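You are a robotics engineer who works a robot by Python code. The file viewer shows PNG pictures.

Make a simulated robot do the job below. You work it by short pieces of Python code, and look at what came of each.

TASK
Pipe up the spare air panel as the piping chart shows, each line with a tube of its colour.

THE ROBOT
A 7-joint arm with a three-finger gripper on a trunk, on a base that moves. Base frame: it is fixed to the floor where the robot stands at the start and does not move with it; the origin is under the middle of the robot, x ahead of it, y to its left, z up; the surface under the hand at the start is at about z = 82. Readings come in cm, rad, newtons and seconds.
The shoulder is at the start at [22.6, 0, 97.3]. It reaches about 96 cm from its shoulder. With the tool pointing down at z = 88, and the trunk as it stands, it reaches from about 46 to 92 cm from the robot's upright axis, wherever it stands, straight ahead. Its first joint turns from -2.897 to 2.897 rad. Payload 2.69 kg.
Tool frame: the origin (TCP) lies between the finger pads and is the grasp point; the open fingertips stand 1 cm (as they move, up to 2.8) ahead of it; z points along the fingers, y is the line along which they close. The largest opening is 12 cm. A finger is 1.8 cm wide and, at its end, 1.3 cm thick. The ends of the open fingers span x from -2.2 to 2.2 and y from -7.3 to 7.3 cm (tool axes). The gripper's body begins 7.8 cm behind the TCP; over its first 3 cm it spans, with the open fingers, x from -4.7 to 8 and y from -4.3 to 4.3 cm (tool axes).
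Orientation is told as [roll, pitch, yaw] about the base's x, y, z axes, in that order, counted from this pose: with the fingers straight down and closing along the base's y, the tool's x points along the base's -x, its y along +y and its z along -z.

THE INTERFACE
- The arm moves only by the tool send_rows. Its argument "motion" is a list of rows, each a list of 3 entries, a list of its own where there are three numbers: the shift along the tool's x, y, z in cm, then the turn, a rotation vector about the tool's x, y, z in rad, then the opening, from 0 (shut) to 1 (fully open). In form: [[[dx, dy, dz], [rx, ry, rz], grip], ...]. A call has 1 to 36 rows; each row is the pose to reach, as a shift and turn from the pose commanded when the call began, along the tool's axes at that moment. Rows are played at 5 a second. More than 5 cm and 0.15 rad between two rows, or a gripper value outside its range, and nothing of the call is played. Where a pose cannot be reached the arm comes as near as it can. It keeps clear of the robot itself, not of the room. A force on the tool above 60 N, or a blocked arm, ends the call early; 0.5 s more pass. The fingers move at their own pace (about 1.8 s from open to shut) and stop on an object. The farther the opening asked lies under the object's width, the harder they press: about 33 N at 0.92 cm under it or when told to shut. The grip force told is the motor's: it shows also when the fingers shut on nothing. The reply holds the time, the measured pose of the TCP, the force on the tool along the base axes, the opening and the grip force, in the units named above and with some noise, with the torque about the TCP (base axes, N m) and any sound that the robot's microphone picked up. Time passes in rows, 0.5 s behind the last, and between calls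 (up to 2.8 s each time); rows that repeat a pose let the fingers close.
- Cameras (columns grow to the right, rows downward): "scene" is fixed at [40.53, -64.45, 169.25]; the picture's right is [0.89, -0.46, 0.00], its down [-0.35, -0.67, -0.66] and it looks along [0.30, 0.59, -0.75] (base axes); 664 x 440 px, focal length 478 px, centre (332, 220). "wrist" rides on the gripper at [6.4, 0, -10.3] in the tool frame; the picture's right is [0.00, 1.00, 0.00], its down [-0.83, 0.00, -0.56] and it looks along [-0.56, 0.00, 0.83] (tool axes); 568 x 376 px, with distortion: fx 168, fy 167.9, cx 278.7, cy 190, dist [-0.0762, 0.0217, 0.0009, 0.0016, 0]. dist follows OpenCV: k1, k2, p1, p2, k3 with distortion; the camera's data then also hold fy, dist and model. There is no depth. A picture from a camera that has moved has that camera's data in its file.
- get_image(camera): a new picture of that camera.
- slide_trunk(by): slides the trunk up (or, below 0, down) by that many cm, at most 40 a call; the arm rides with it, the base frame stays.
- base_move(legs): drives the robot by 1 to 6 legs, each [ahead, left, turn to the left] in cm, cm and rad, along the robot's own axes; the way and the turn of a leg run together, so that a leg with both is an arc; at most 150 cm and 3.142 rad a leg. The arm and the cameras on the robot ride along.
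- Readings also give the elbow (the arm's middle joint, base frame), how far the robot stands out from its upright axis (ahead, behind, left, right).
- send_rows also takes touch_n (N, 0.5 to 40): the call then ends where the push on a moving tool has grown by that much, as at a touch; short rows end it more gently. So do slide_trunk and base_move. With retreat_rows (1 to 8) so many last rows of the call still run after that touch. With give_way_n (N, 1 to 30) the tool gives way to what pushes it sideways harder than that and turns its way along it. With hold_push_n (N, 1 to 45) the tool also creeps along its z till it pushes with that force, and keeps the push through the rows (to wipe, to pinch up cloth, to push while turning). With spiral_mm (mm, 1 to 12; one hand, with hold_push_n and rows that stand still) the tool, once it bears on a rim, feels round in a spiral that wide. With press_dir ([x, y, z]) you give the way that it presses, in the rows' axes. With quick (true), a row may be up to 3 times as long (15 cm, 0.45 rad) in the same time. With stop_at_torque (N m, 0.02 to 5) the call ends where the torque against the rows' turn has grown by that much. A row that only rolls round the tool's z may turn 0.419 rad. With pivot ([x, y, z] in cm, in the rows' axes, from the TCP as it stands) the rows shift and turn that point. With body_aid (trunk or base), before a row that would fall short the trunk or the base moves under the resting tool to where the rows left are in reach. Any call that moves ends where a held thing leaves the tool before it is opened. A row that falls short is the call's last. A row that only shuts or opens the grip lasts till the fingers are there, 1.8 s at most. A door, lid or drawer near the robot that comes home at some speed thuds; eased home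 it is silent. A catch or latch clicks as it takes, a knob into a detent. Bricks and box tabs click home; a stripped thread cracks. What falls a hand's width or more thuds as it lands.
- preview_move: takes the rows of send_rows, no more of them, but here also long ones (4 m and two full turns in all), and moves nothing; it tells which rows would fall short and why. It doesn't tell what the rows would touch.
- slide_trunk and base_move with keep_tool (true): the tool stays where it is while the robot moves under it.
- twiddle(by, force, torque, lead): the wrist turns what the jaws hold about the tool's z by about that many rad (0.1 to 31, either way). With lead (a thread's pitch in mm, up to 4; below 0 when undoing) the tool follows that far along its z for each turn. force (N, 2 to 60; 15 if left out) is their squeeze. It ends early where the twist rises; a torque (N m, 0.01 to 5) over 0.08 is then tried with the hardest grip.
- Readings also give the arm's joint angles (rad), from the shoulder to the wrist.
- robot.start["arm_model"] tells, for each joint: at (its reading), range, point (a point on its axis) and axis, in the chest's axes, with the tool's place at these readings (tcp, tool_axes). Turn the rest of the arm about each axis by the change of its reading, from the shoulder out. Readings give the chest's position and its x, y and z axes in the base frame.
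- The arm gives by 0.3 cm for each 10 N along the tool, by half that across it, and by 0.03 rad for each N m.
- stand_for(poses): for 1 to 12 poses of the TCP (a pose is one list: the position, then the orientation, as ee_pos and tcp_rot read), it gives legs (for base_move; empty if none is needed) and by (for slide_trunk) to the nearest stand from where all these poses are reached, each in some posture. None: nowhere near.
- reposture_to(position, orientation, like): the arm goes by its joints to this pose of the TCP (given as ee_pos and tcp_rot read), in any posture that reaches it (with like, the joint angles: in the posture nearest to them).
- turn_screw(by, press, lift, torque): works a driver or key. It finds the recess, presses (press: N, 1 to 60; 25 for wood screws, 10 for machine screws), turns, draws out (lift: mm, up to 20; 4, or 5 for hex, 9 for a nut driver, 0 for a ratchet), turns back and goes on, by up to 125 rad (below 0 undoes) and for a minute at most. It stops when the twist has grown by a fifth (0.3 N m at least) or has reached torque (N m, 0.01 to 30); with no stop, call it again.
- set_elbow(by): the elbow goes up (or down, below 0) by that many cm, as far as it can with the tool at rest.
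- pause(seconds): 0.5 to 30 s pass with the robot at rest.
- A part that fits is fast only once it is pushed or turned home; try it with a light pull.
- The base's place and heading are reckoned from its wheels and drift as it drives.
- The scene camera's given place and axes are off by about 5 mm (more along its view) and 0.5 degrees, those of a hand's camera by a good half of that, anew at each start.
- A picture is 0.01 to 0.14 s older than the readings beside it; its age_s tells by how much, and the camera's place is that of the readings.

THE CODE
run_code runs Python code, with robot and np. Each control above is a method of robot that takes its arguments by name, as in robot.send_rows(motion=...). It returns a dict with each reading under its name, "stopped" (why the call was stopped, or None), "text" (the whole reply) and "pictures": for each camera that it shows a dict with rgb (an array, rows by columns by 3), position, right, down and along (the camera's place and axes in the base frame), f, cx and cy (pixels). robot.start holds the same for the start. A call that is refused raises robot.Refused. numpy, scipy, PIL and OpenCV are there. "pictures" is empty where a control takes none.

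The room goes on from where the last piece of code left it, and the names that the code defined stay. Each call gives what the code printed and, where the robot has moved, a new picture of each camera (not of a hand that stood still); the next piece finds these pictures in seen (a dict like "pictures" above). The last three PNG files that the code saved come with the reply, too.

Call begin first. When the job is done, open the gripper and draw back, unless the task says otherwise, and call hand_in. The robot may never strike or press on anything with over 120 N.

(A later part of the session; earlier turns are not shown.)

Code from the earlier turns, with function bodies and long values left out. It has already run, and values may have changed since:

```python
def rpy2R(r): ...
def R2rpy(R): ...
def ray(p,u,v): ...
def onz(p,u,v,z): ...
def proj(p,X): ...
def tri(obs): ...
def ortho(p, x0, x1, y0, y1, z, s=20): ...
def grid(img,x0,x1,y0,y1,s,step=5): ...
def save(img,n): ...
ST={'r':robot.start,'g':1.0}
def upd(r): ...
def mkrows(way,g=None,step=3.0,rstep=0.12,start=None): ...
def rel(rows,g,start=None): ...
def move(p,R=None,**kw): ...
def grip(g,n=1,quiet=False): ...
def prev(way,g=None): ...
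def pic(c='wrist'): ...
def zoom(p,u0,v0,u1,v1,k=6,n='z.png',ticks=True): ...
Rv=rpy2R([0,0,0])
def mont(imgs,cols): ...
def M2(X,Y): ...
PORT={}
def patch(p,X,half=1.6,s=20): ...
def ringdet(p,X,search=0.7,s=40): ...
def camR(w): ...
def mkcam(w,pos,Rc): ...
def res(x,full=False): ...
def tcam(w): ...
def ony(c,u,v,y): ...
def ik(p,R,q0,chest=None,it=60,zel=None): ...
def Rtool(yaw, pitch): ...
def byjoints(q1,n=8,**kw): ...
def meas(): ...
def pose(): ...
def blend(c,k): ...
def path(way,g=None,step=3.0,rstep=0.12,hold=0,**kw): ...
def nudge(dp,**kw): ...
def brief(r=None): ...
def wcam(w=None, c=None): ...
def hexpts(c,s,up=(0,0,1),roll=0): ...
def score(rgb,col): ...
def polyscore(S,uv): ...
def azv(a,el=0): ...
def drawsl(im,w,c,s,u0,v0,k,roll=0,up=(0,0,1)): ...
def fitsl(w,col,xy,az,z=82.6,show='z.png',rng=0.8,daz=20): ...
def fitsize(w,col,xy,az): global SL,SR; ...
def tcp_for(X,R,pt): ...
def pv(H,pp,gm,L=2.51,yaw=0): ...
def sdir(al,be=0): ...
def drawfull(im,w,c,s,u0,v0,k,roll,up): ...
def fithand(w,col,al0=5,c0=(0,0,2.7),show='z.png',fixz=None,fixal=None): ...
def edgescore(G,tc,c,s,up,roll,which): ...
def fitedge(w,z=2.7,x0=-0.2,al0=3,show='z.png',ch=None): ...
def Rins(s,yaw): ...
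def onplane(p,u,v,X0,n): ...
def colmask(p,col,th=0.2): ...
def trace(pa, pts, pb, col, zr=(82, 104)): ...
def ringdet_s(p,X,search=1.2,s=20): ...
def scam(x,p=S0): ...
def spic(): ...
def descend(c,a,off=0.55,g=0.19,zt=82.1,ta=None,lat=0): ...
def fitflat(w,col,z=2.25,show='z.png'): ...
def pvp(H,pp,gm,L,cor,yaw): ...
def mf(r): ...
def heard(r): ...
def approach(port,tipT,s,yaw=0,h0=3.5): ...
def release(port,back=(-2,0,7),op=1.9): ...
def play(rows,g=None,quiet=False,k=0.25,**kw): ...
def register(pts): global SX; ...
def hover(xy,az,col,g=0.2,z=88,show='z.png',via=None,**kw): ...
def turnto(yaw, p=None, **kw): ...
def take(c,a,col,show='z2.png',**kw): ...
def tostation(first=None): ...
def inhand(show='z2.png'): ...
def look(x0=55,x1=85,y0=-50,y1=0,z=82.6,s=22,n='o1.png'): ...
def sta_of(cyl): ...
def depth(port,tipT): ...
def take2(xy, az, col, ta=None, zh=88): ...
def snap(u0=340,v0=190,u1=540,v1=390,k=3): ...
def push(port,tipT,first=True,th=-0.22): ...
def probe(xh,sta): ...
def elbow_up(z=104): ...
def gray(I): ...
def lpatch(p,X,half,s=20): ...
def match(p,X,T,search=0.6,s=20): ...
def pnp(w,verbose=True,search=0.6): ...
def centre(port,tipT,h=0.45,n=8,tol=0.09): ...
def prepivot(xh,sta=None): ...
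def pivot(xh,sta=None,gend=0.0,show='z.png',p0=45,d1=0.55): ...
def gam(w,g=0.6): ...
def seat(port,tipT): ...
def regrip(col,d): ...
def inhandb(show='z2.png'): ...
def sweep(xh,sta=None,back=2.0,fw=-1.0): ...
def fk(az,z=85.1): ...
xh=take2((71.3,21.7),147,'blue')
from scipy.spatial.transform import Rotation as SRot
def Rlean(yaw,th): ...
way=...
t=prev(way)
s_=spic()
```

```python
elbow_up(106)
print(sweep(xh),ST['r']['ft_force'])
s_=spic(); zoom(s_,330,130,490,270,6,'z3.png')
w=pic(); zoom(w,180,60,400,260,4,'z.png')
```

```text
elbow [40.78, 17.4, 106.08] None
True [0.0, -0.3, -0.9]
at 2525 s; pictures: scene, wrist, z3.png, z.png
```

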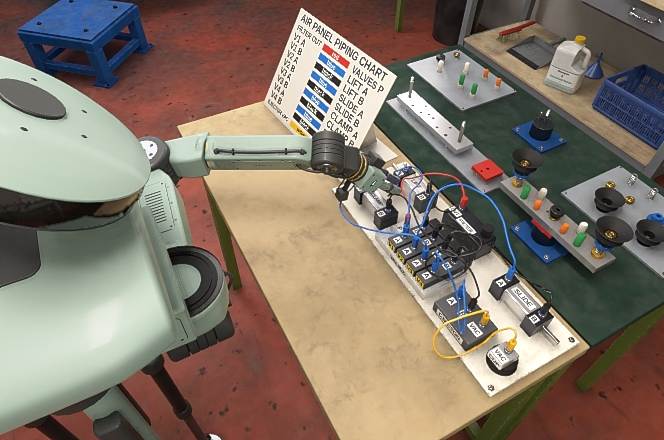

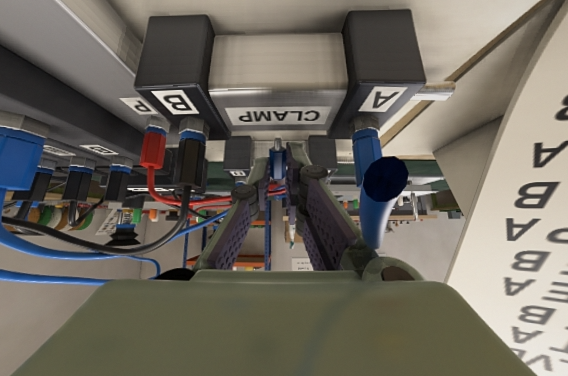

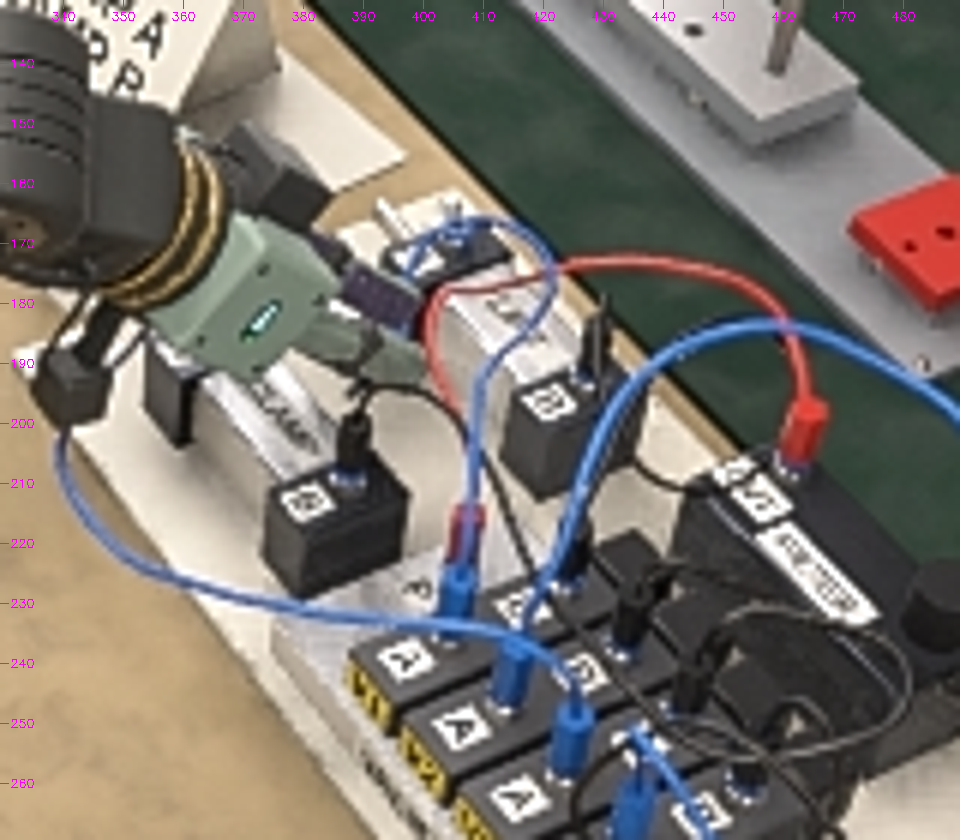

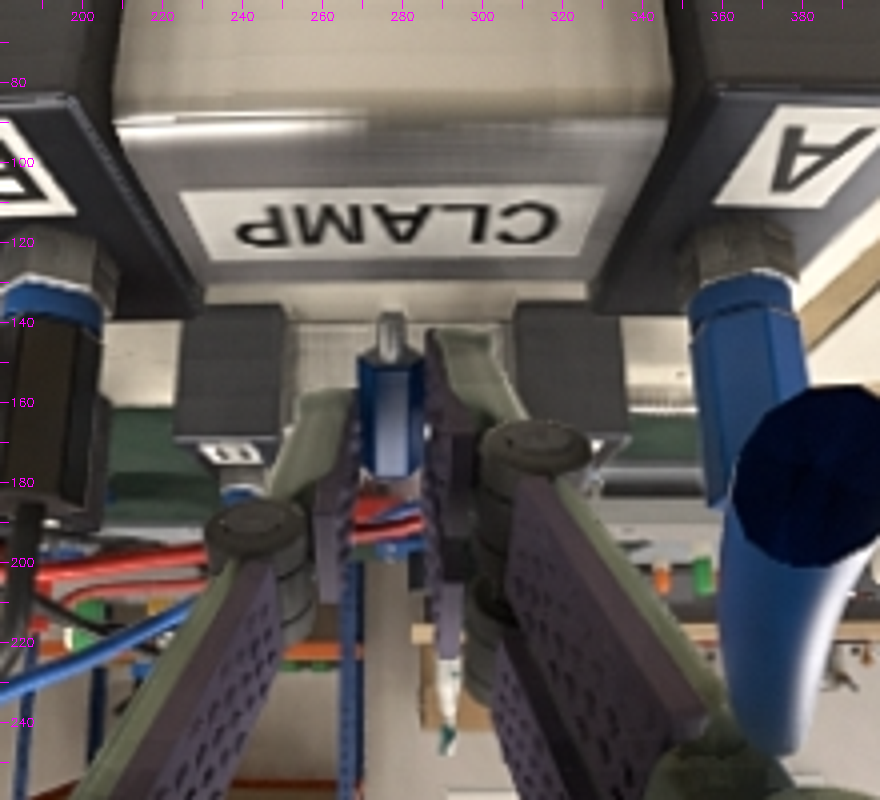

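```python
ok=pivot(xh,low=True); print(ok)
if ok:
    grip(0,2); move((88.5,2,100),Rtool(0,0),step=1.5,touch_n=5,quiet=True); tipT,s=inhandb(); print(tipT,s,ST['r']['opening'])
s_=spic(); zoom(s_,330,110,490,270,6,'z3.png')
```

```text
pv [89.96, 2.0, 90.25] [10.97  0.52 -2.2 ] 1.4 18.6 elbow z 108.56
  pv [90.75, 1.88, 90.28] [7.61 1.59 0.28] 1.24 15.3 elbow z 110.36
  pv [89.75, 2.06, 90.89] [6.08 0.18 2.12] 1.24 15.1 elbow z 110.49
  pv [88.98, 2.04, 90.96] [3.21 0.13 0.5 ] 1.24 13.9 elbow z 111.06
True
t 2540.5 pos [89.46, 2.09, 92.51] rot [0.001, 0.003, -0.004] F [0.2, 0.3, -0.2] T [0.0, -0.01, 0.0] open 1.24 gf 33.4 q [-1.18, 1.89, 1.49, 1.51, -1.89, -1.67, -0.36]
   > mean force: [0.11, 0.32, -0.04]
hand c [ 0.07 -0.01  2.45] al 0.1 tip [ 0.07 -0.01  4.65] score 506.8
[ 0.07276552 -0.01273127  4.64999468] [0.0021992  0.         0.99999758] 1.24
at 2544 s; pictures: scene, wrist, z.png, z2.png, z3.png
```

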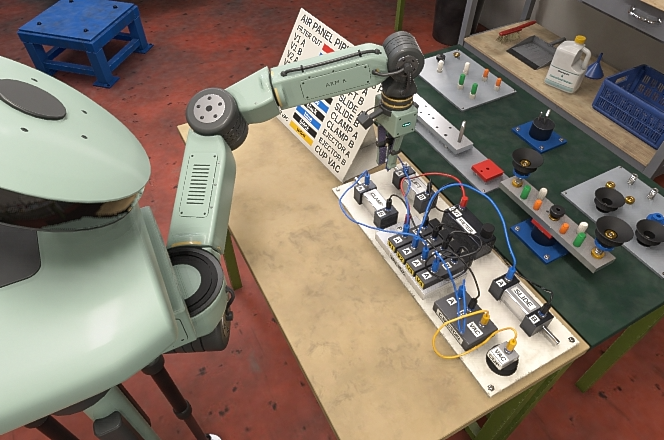

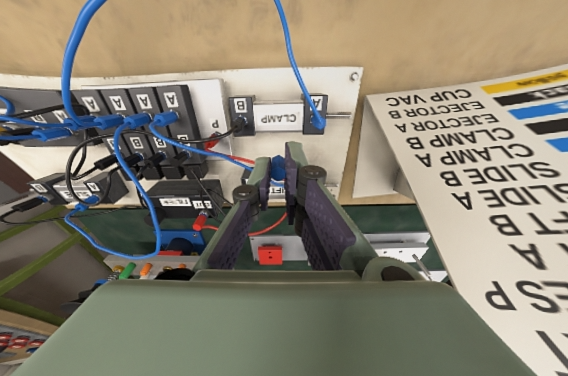

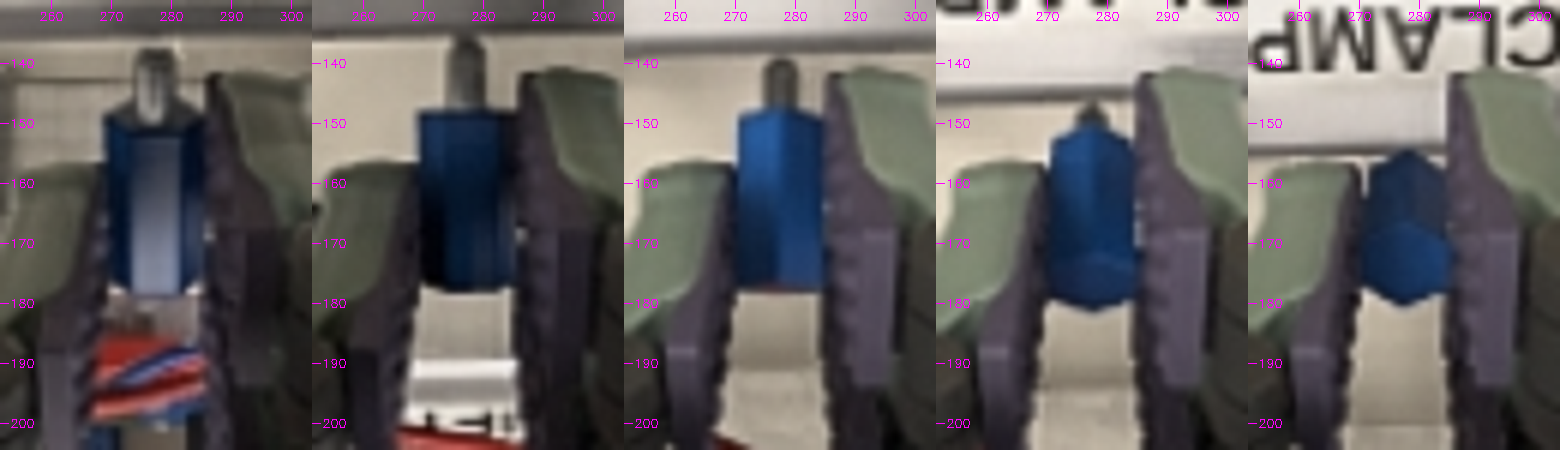

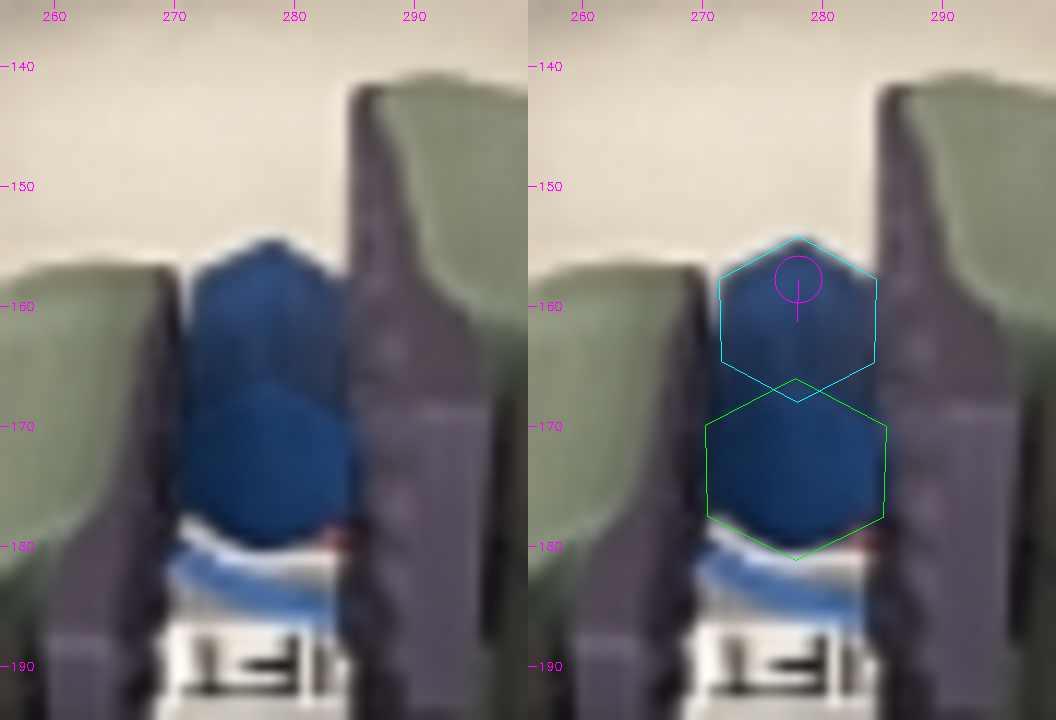

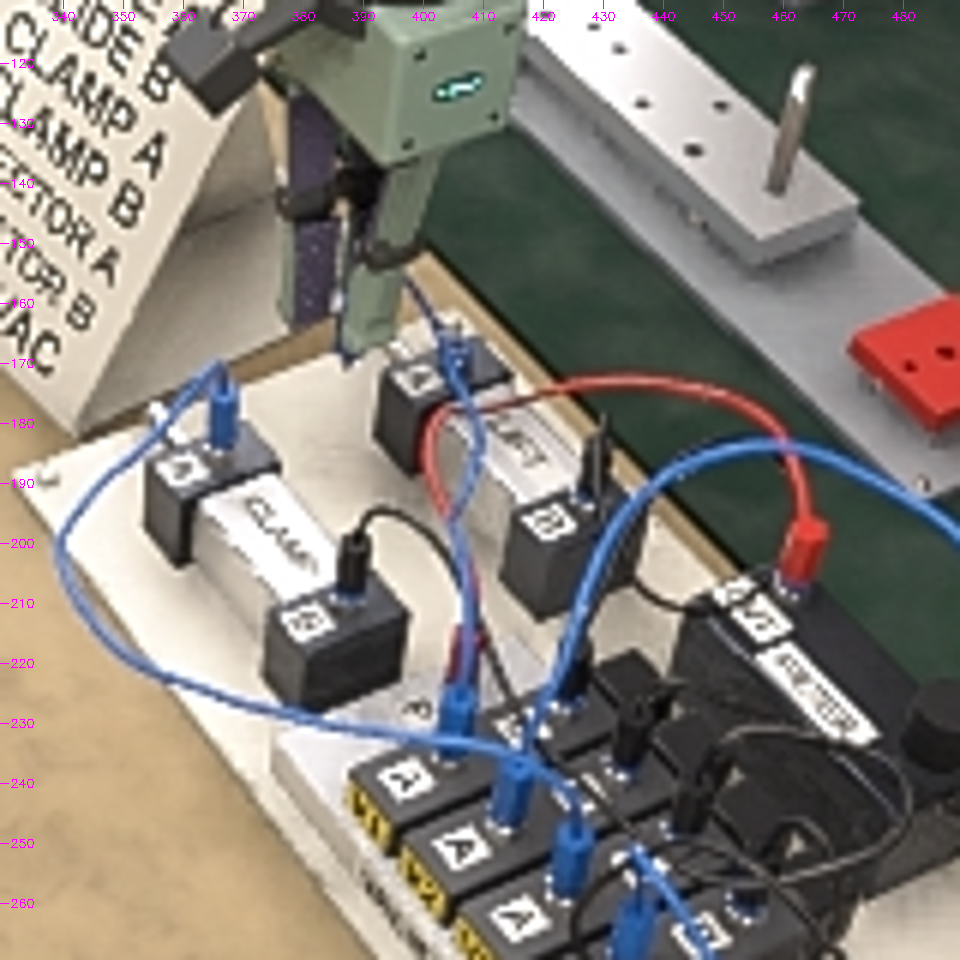

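```python
port='LIFT A'
for yaw in (-170,-162):
    R=Rins(s,yaw)
    way=[((90,-1,103),Rtool(-30,0)),((92,-2,104),Rtool(-90,0)),((94,-1,103),Rtool(-150,0)),((96,2,102),Rtool(yaw,0)),(tcp_for(PORT[port]+[0,0,5],R,tipT),R)]
    t=prev(way+[(tcp_for(PORT[port]+[0,0,-1.2],R,tipT),R)])
    if 'every row' in t['text']: break
print(yaw)
if 'every row' in t['text']:
    r=path(way,step=1.5,rstep=0.11,touch_n=4,quiet=True); print(r['stopped'],r['joint angles'],r['elbow'])
s_=spic(); zoom(s_,330,60,530,270,5,'z3.png')
```

```text
every row is in reach
-170
None [-0.841, 1.848, 1.398, 0.834, -1.669, -1.902, 2.927] [64.21, 4.85, 110.4]
at 2555 s; pictures: scene, wrist, z3.png
```

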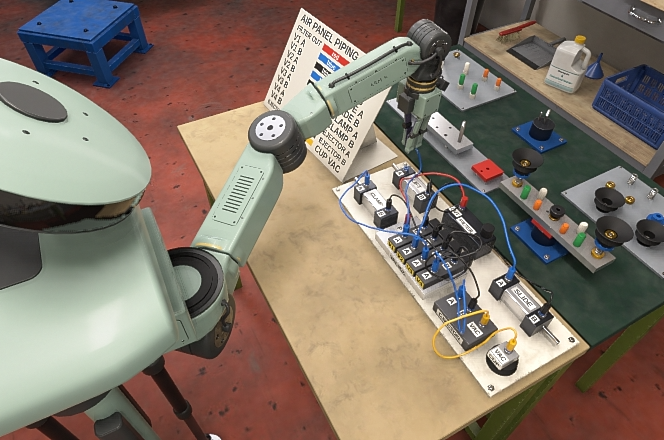

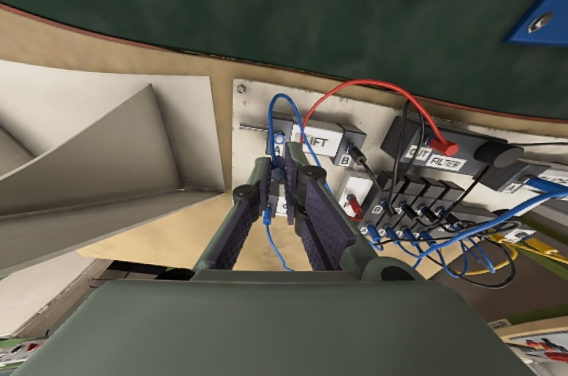

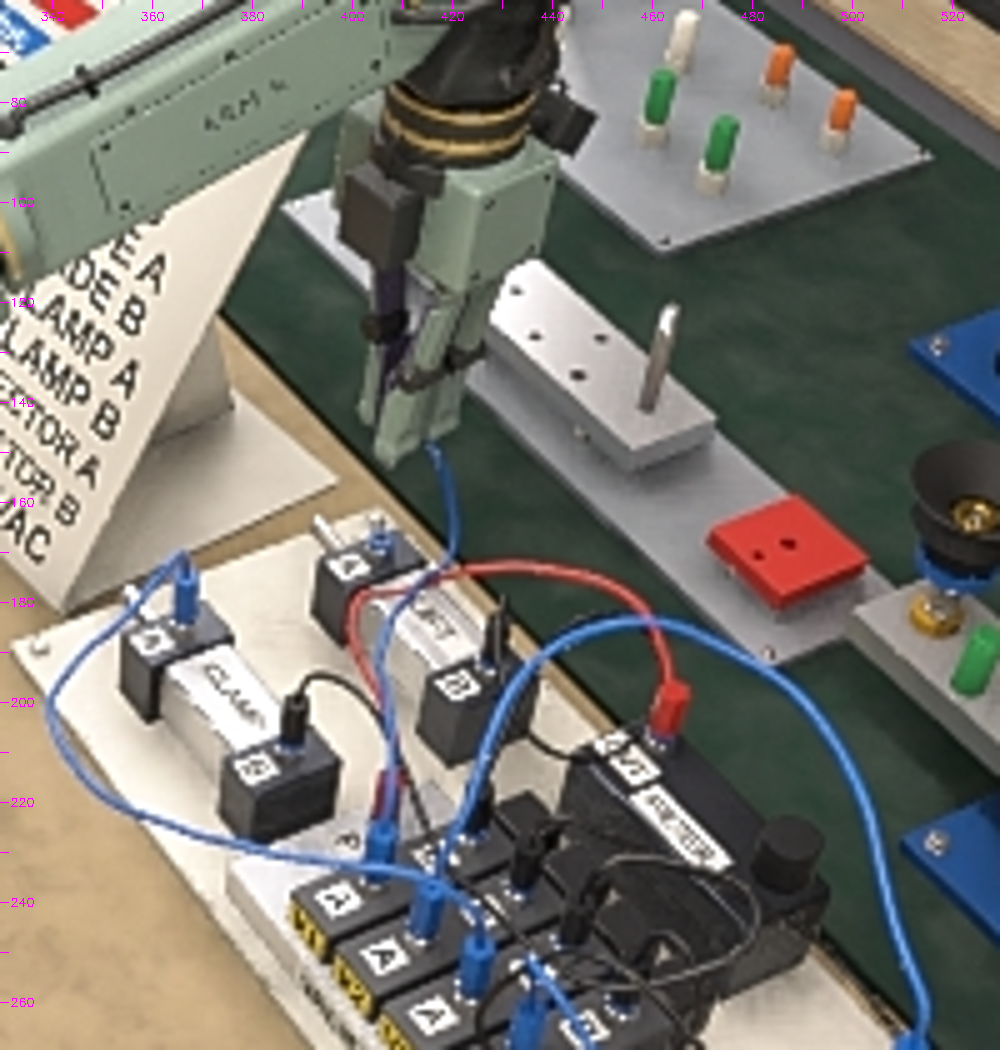

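```python
w=pic(); zoom(gam(w,0.7),230,80,340,200,8,'z.png')
s_=spic(); zoom(gam(s_,0.8),385,115,445,190,12,'z3.png')
```

```text
at 2555 s; pictures: z.png, z3.png
```

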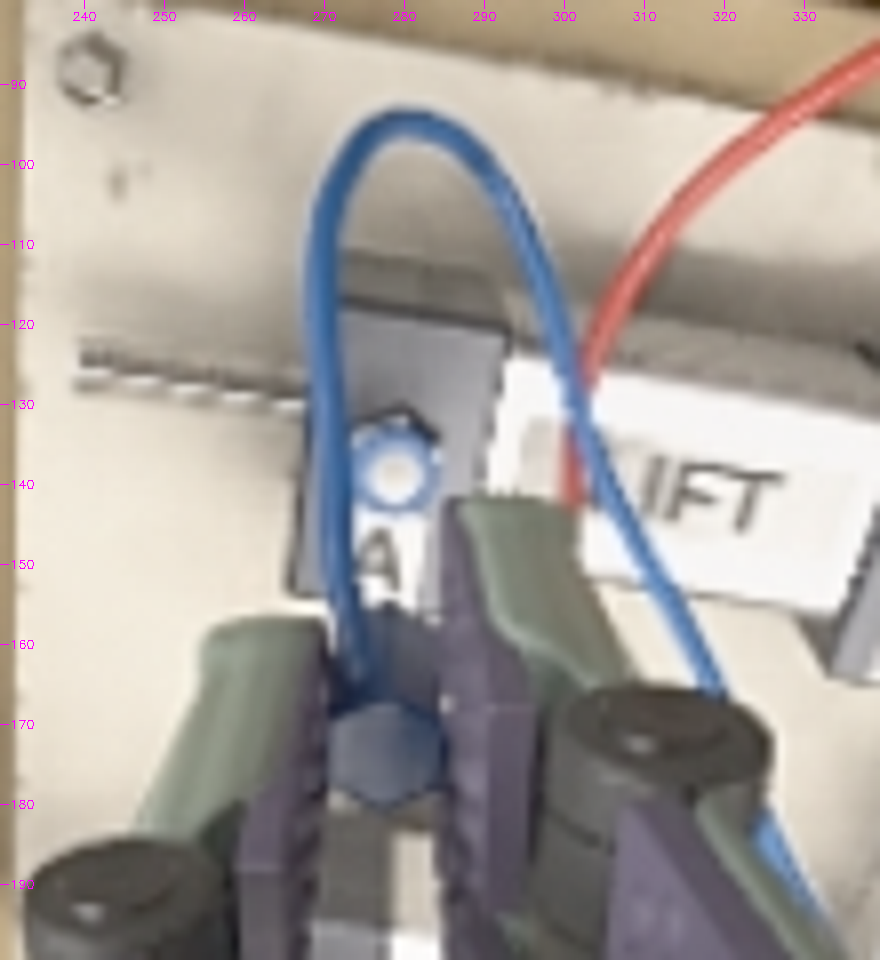

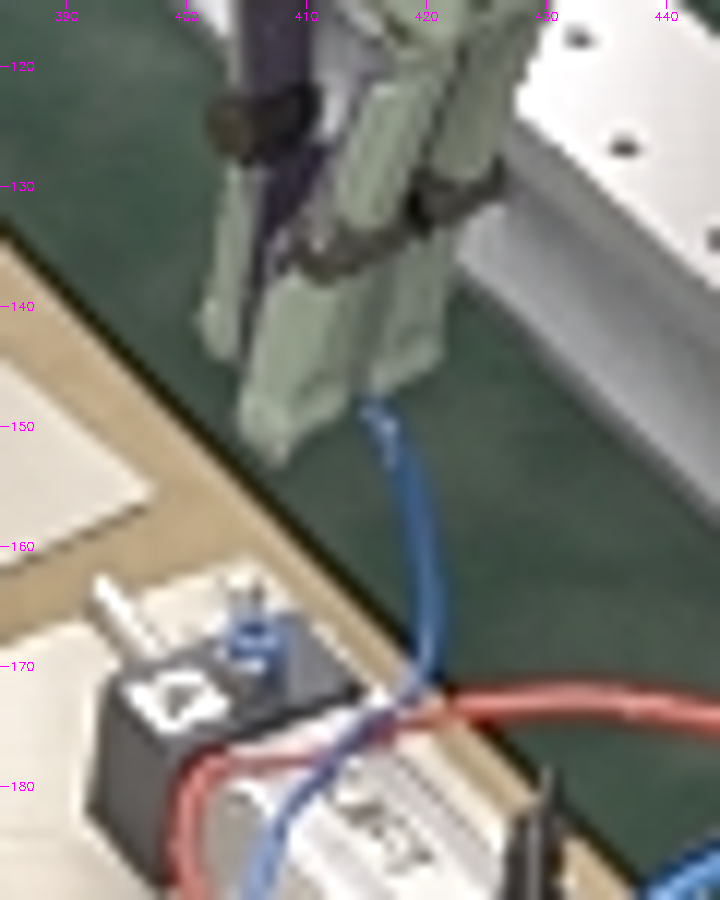

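```python
print(approach(port,tipT,s,yaw))
okc=centre(port,tipT); print(okc,ST['r']['ft_force'],ST['r']['joint angles'])
w=pic(); zoom(gam(w,0.7),220,80,350,210,7,'z.png')
s_=spic(); zoom(gam(s_,0.8),370,125,460,215,10,'z3.png')
```

```text
True
pnp rings 0 labels 1 dp [ 0.01 -0.14  0.04] dr [-0.0007 -0.      0.    ] res 0.01
  tip-port [-0.   -0.07  0.86]
  tip-port [-0.02 -0.05  0.57]
True [-0.4, 0.5, 1.0] [-0.89, 1.775, 1.391, 0.948, -1.639, -1.847, 2.876]
at 2558 s; pictures: scene, wrist, z.png, z3.png
```

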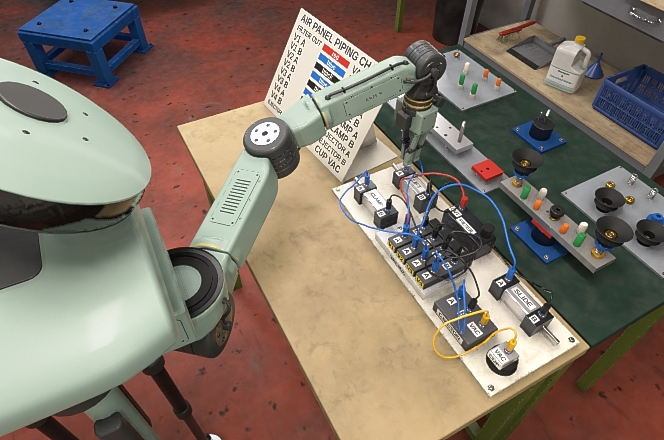

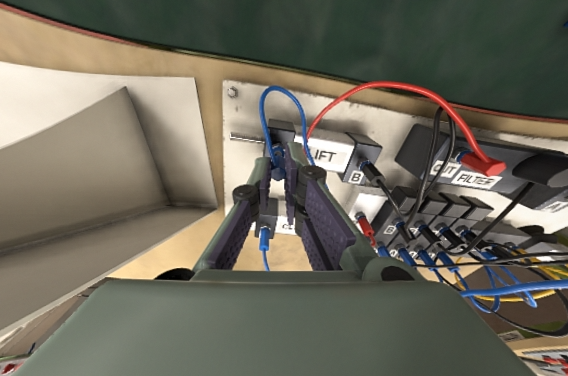

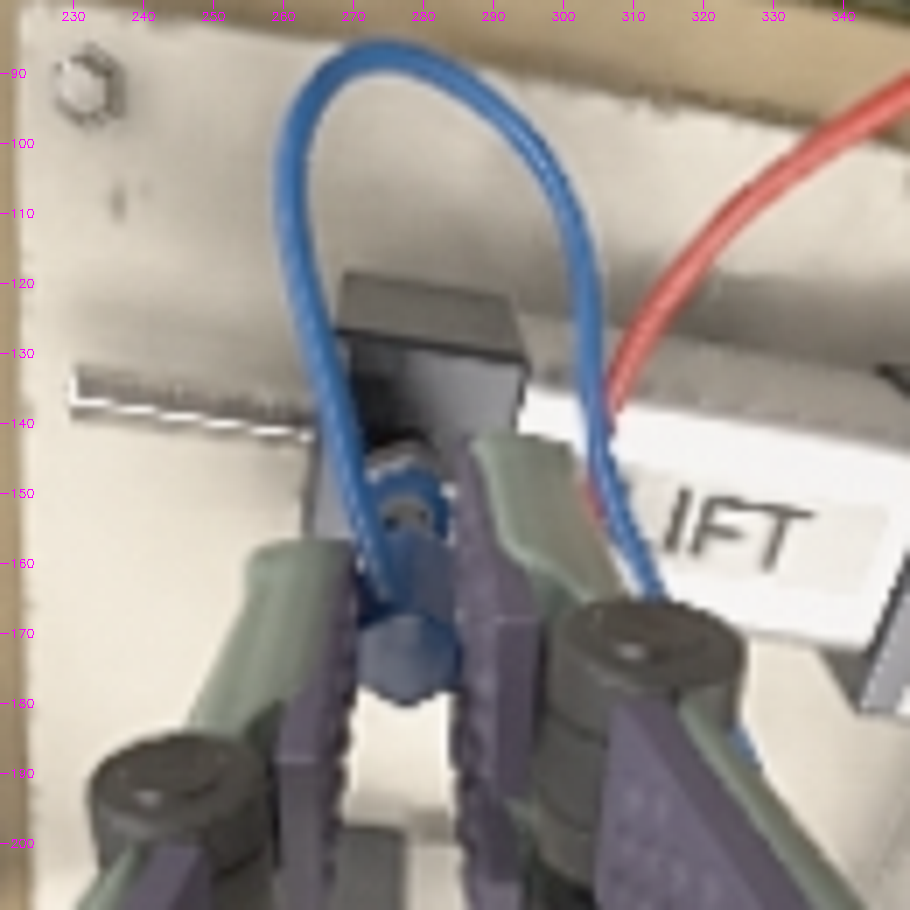

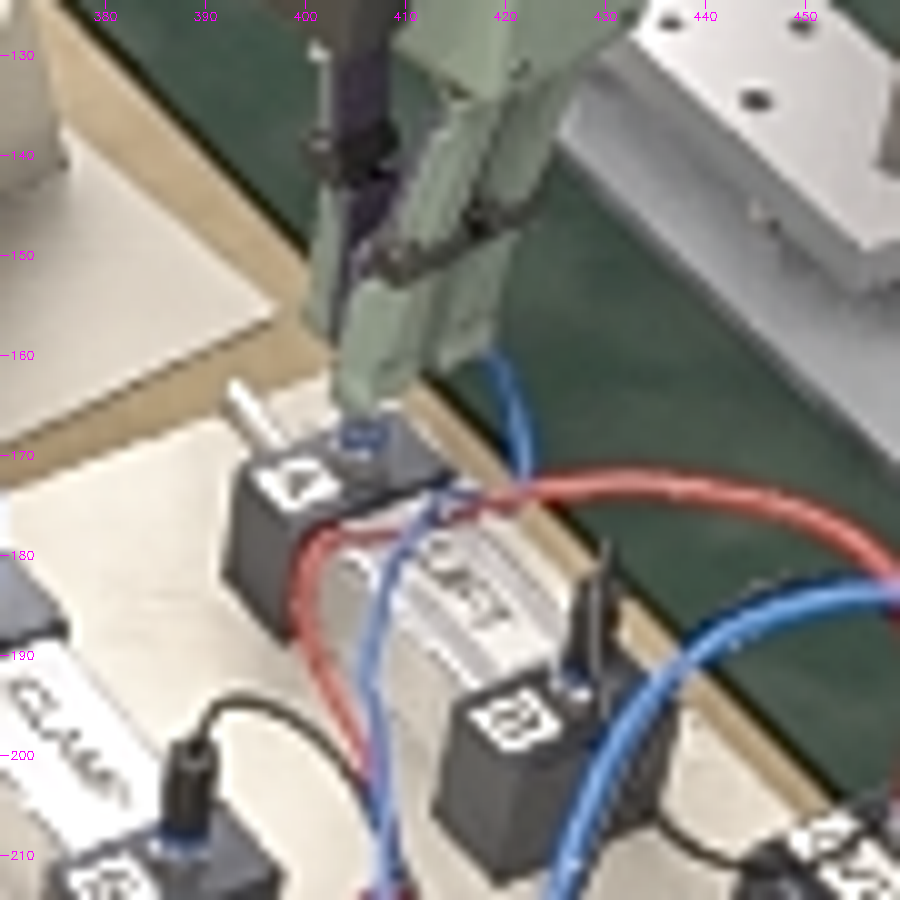

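```python
ok=push(port,tipT,th=-0.12); print(ok)
if ok: print(release(port,back=(-1,-2,8),op=2.0))
s_=spic(); zoom(gam(s_,0.8),350,120,480,240,8,'z3.png')
w=pic(); zoom(gam(w,0.8),200,60,400,220,5,'z.png')
```

```text
first resistance [-0.01  0.01 -0.1 ] [0.5, 0.7, -0.4] []
False
at 2560 s; pictures: scene, wrist, z3.png, z.png
```

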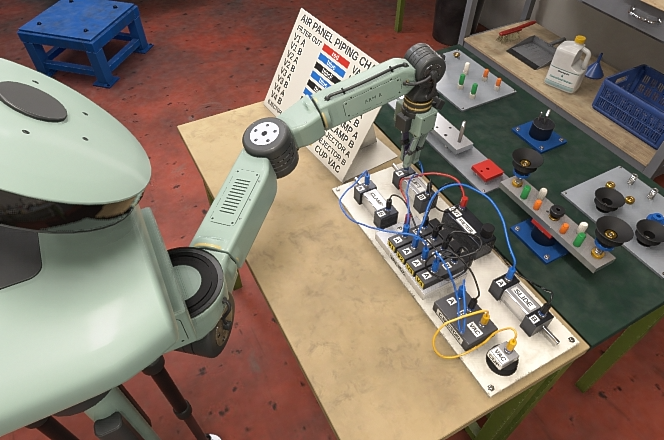

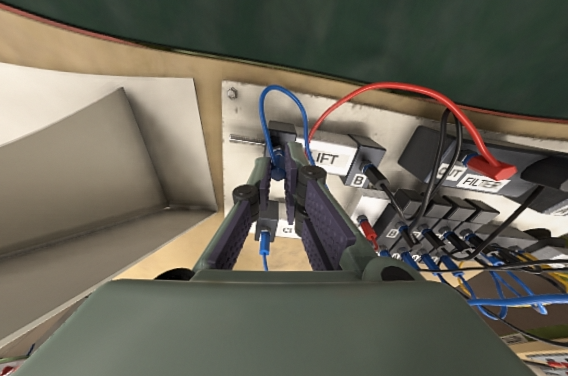

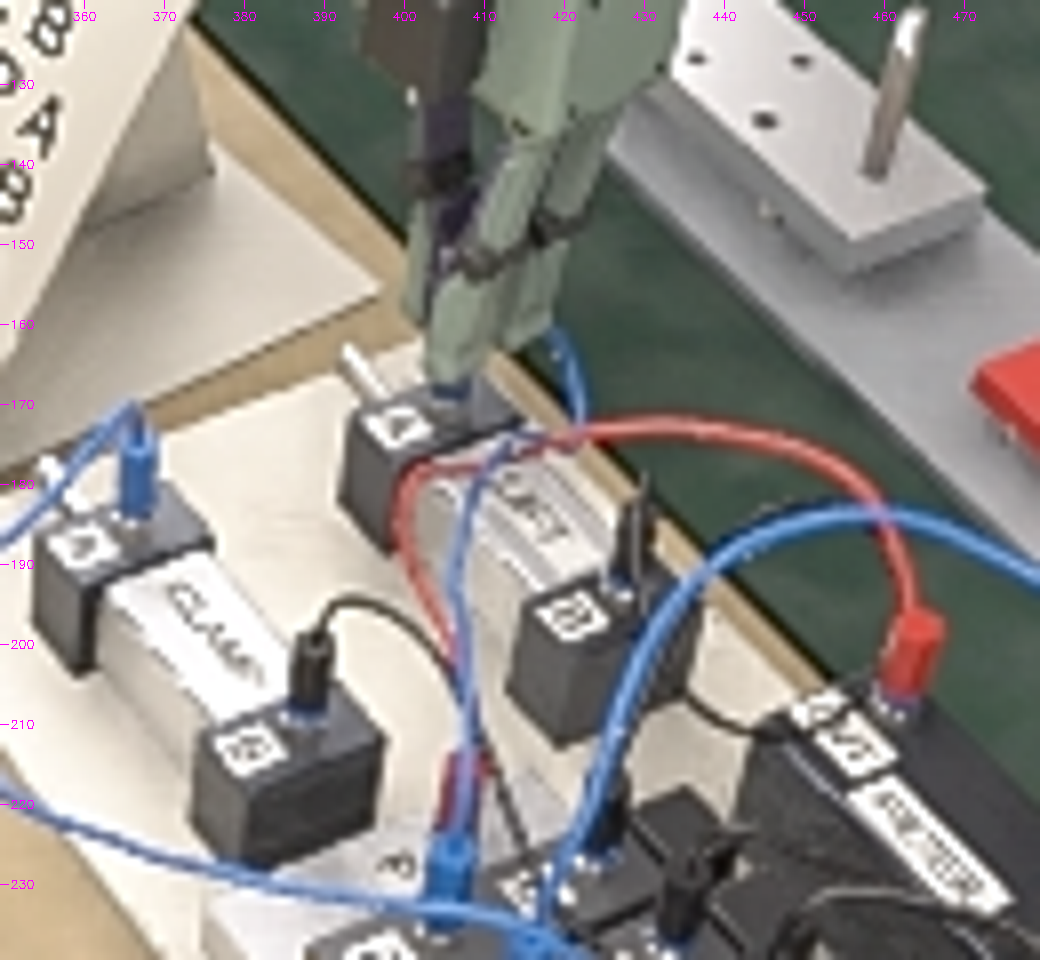

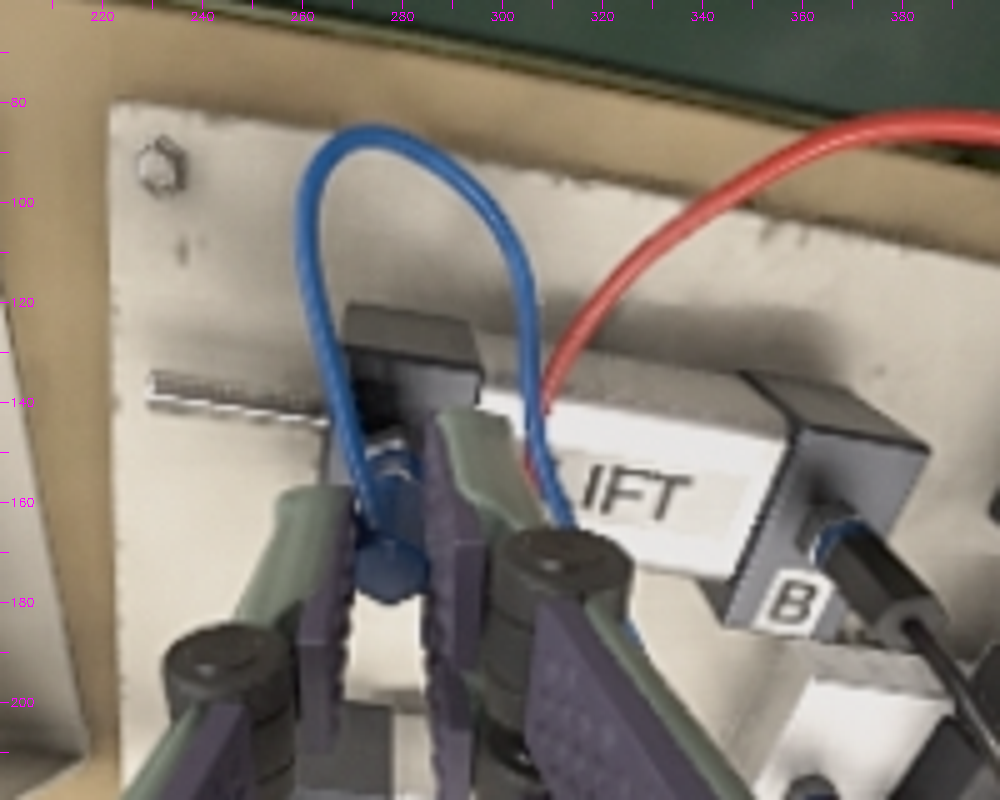

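```python
ok=push(port,tipT,first=False); print(ok)
if ok: print(release(port,back=(-1,-2,8),op=2.0))
s_=spic(); zoom(gam(s_,0.8),350,120,480,240,8,'z3.png')
w=pic(); zoom(gam(w,0.8),200,60,400,220,5,'z.png')
```

```text
push [1.76 2.44 4.12] [-0.02  0.01 -0.06]
  push [1.22 1.5  5.45] [-0.02  0.01 -0.08]
  push [0.77 1.21 8.58] [ 0.01  0.02 -0.21]
  push [ 0.78  1.36 10.21] [-0.02 -0.01 -0.32]
  push [ 0.87  1.97 12.22] [-0.03 -0.02 -0.34]
    ['heard: snap']
  push [ 0.75  1.91 10.09] [ 0.01  0.03 -0.57]
  push [ 0.98  1.61 14.15] [-0.01  0.   -0.68]
  pull [-0.33 -0.42 -5.1 ] [-0.01  0.01 -0.68]
  snap ['heard: snap'] holds True
True
True
at 2578 s; pictures: scene, wrist, z3.png, z.png
```

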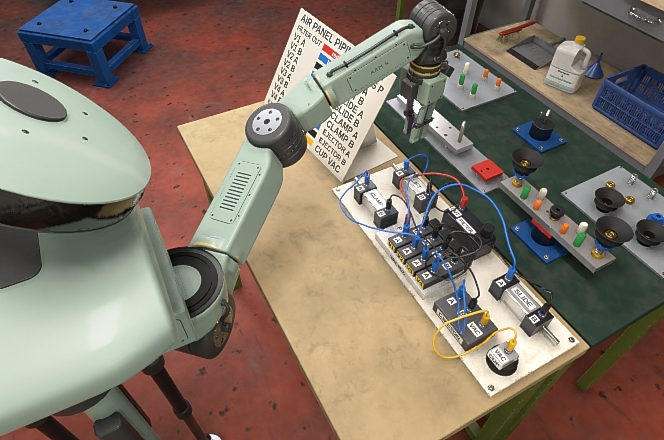

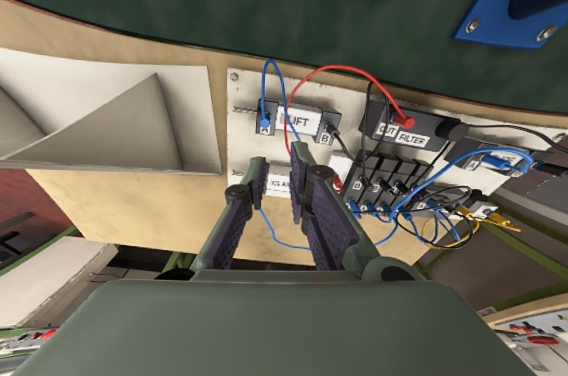

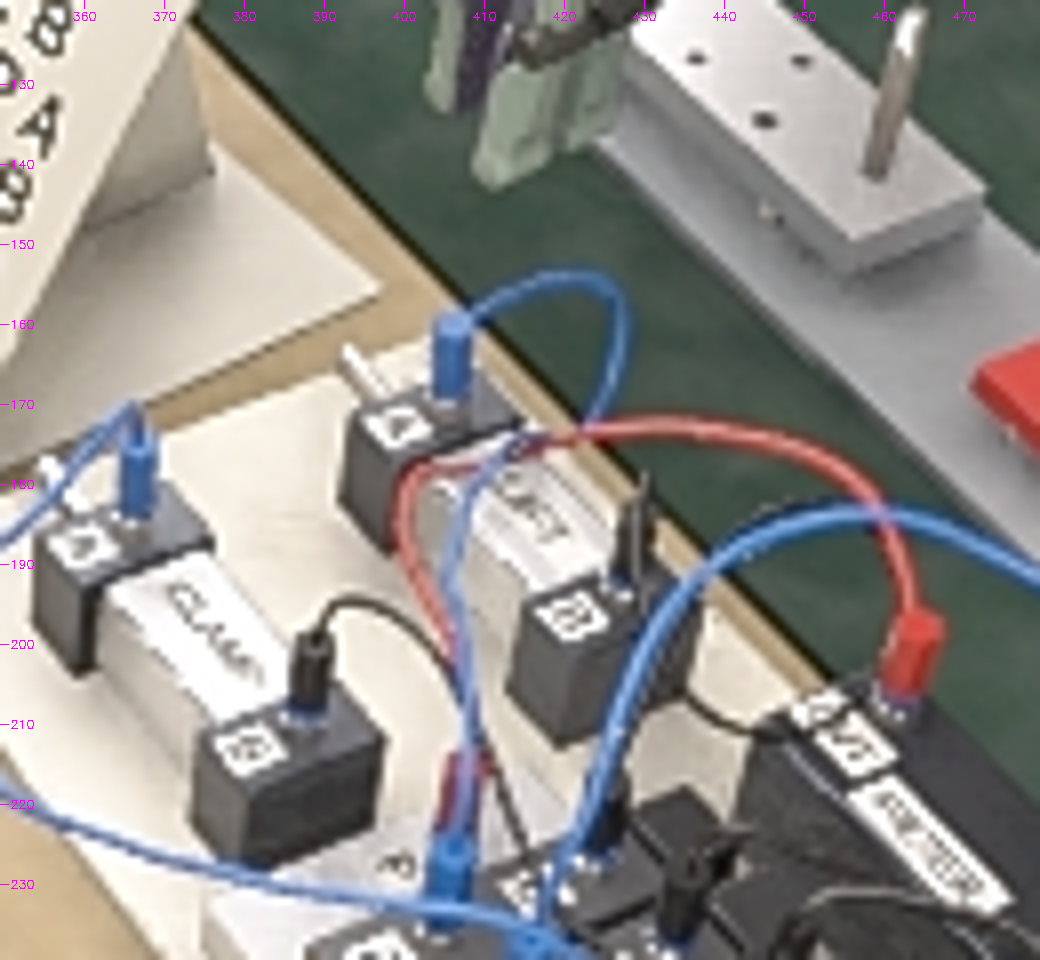

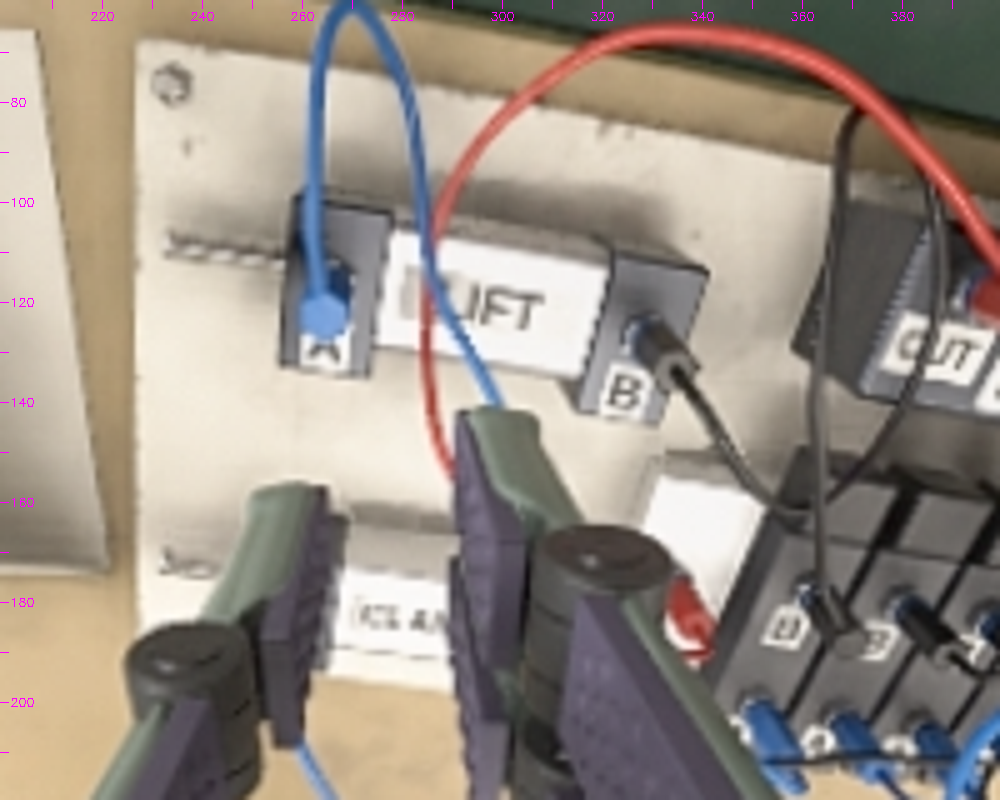

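```python
print(pose())
import inspect
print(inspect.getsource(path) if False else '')
try:
    print(prev([((92,-1,107),Rtool(-150,0)),((82,-5,107),Rtool(-90,0)),((72,-10,106),Rtool(-30,0)),((68,-12,104),Rtool(0,0))]))
except Exception as e:
    print('ERR',e)
s_=spic(); zoom(s_,330,130,580,390,4,'z3.png')
```

```text
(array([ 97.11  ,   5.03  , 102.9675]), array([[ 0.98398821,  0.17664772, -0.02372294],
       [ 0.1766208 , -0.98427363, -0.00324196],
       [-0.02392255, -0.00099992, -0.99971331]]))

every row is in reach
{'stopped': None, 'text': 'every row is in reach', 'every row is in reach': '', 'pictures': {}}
at 2578 s; pictures: scene, wrist, z3.png
```

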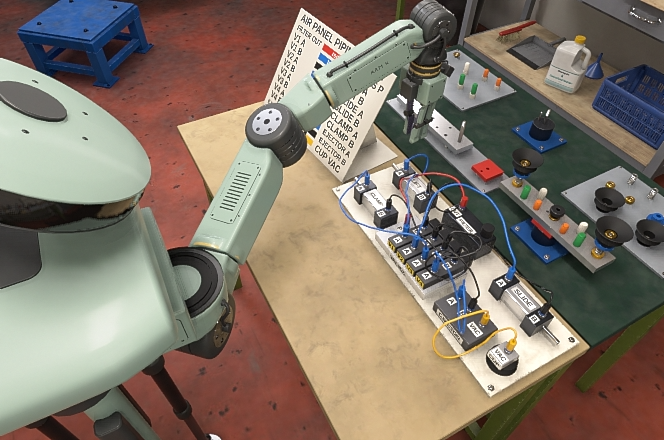

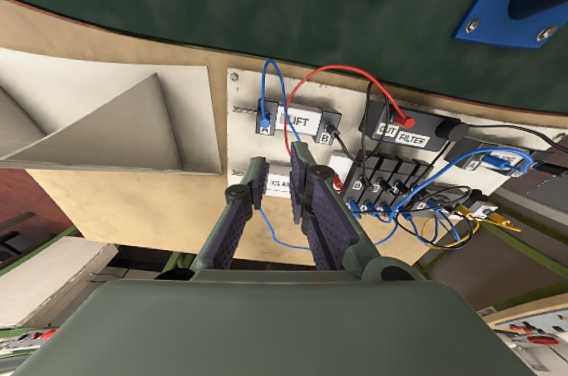

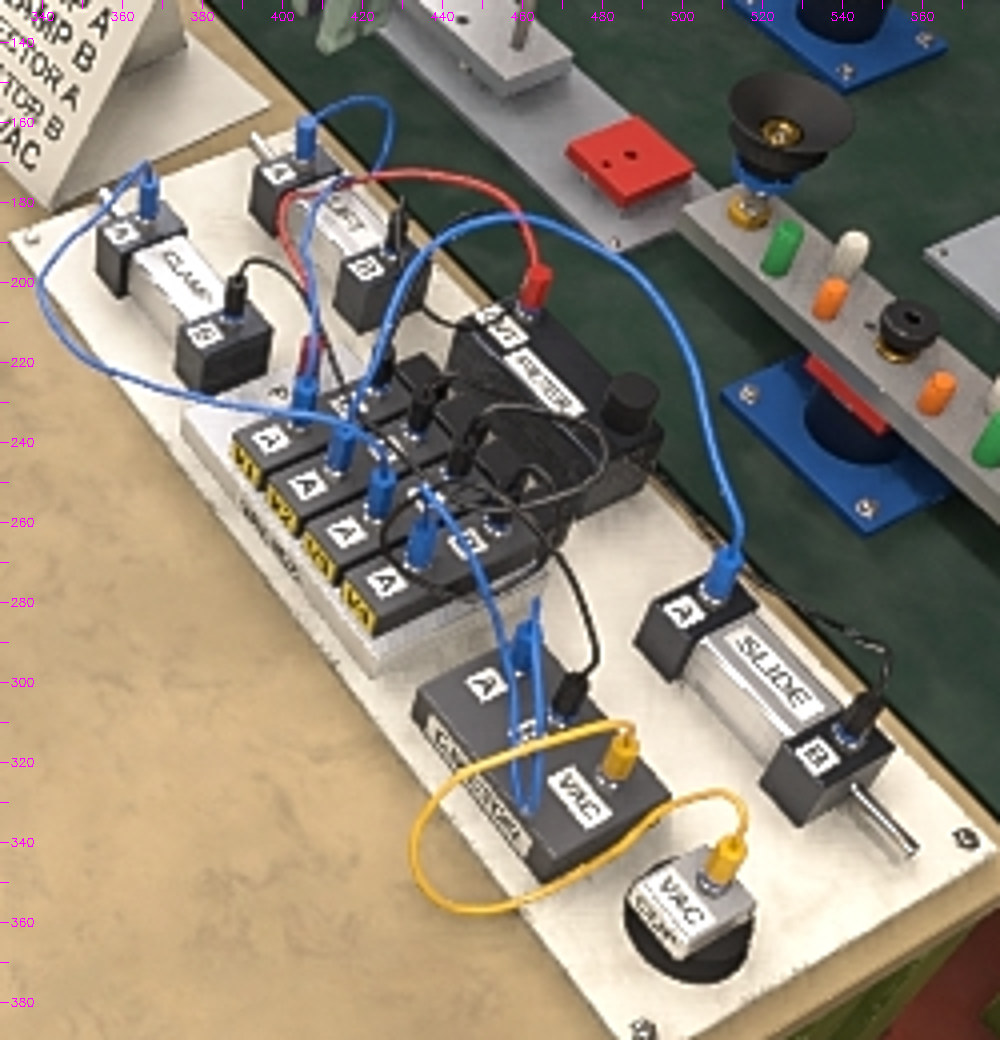

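```python
r=path([((92,-1,107),Rtool(-150,0)),((82,-5,107),Rtool(-90,0)),((72,-10,106),Rtool(-30,0)),((68,-12,104),Rtool(0,0))],step=2.5,rstep=0.14,touch_n=5,quiet=True)
print(pose())
try: print(r['stopped'], r['text'][:600])
except Exception as e: print(r)
```

```text
(array([ 67.9925, -11.9875, 103.9625]), array([[-9.99877024e-01,  4.97025540e-04,  1.56745068e-02],
       [ 5.00827029e-04,  9.99999846e-01,  2.38602470e-04],
       [-1.56743858e-02,  2.46423344e-04, -9.99877119e-01]]))
None time: 2593.5
ee_pos: [67.97, -11.95, 103.85]
tcp_rot: [0.001, -0.019, -0.002]
ft_force: [-0.4, 1.1, 0.1]
torque: [0.02, -0.01, -0.01]
opening: 2.02
grasp_force: 0.0
joint angles: [-1.47, 1.963, 0.909, 2.154, -2.269, -1.827, -0.918]
elbow: [44.48, 13.43, 115.51]
joints allow a turn about the tool's z of: [4.014, 0.0]
trunk travel left (down, up): [-57.5, 3.8]
robot x, y, heading: [15.85, -18.58, 0.002]
stands out: [56.7, 30.6, 39.5, 30.6]
chest position: [28.63, -18.58, 99.89]
chest axes: [[1.0, -0.0036, -0.0001], [0.0036, 1.0, 0.0], [0.0001, 0.0, 1.0]]
at 2594 s; pictures: scene, wrist
```

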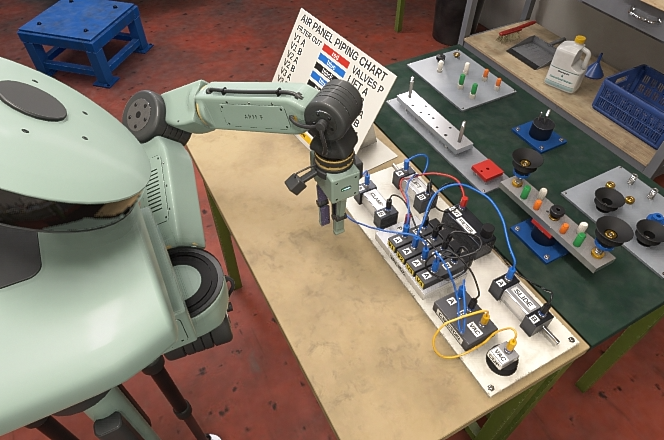

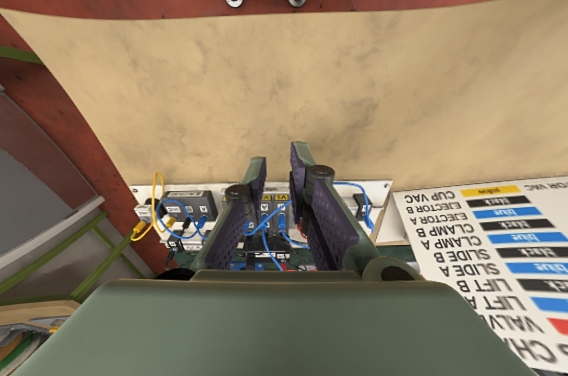

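```python
grip(1,2)
r=robot.pause(seconds=3)
print(r['text'][:300])
w=pic()
from PIL import Image
im=Image.fromarray(w['rgb']).rotate(180).crop((0,0,480,220)).resize((1440,660),Image.LANCZOS); im.save('z1.png')
s_=spic(); zoom(s_,330,130,580,390,4,'z3.png')
```

```text
t 2595.5 pos [67.94, -11.94, 103.84] rot [0.001, -0.019, -0.002] F [-0.3, -1.0, 0.6] T [-0.01, 0.01, 0.03] open 11.97 gf 0.0 q [-1.47, 1.96, 0.91, 2.15, -2.27, -1.83, -0.92]
   > mean force: [-0.02, 0.12, 0.16]
time: 2598.5
ee_pos: [67.94, -11.94, 103.84]
tcp_rot: [0.001, -0.019, -0.002]
ft_force: [0.8, -0.6, -0.3]
mean force: [0.09, -0.12, 0.03]
torque: [0.0, -0.01, 0.01]
opening: 11.97
grasp_force: 0.1
joint angles: [-1.471, 1.962, 0.908, 2.154, -2.269, -1.827, -0.916]
elbow: [44.68, 13.64, 115.49]
trunk
at 2599 s; pictures: scene, wrist, z1.png, z3.png
```

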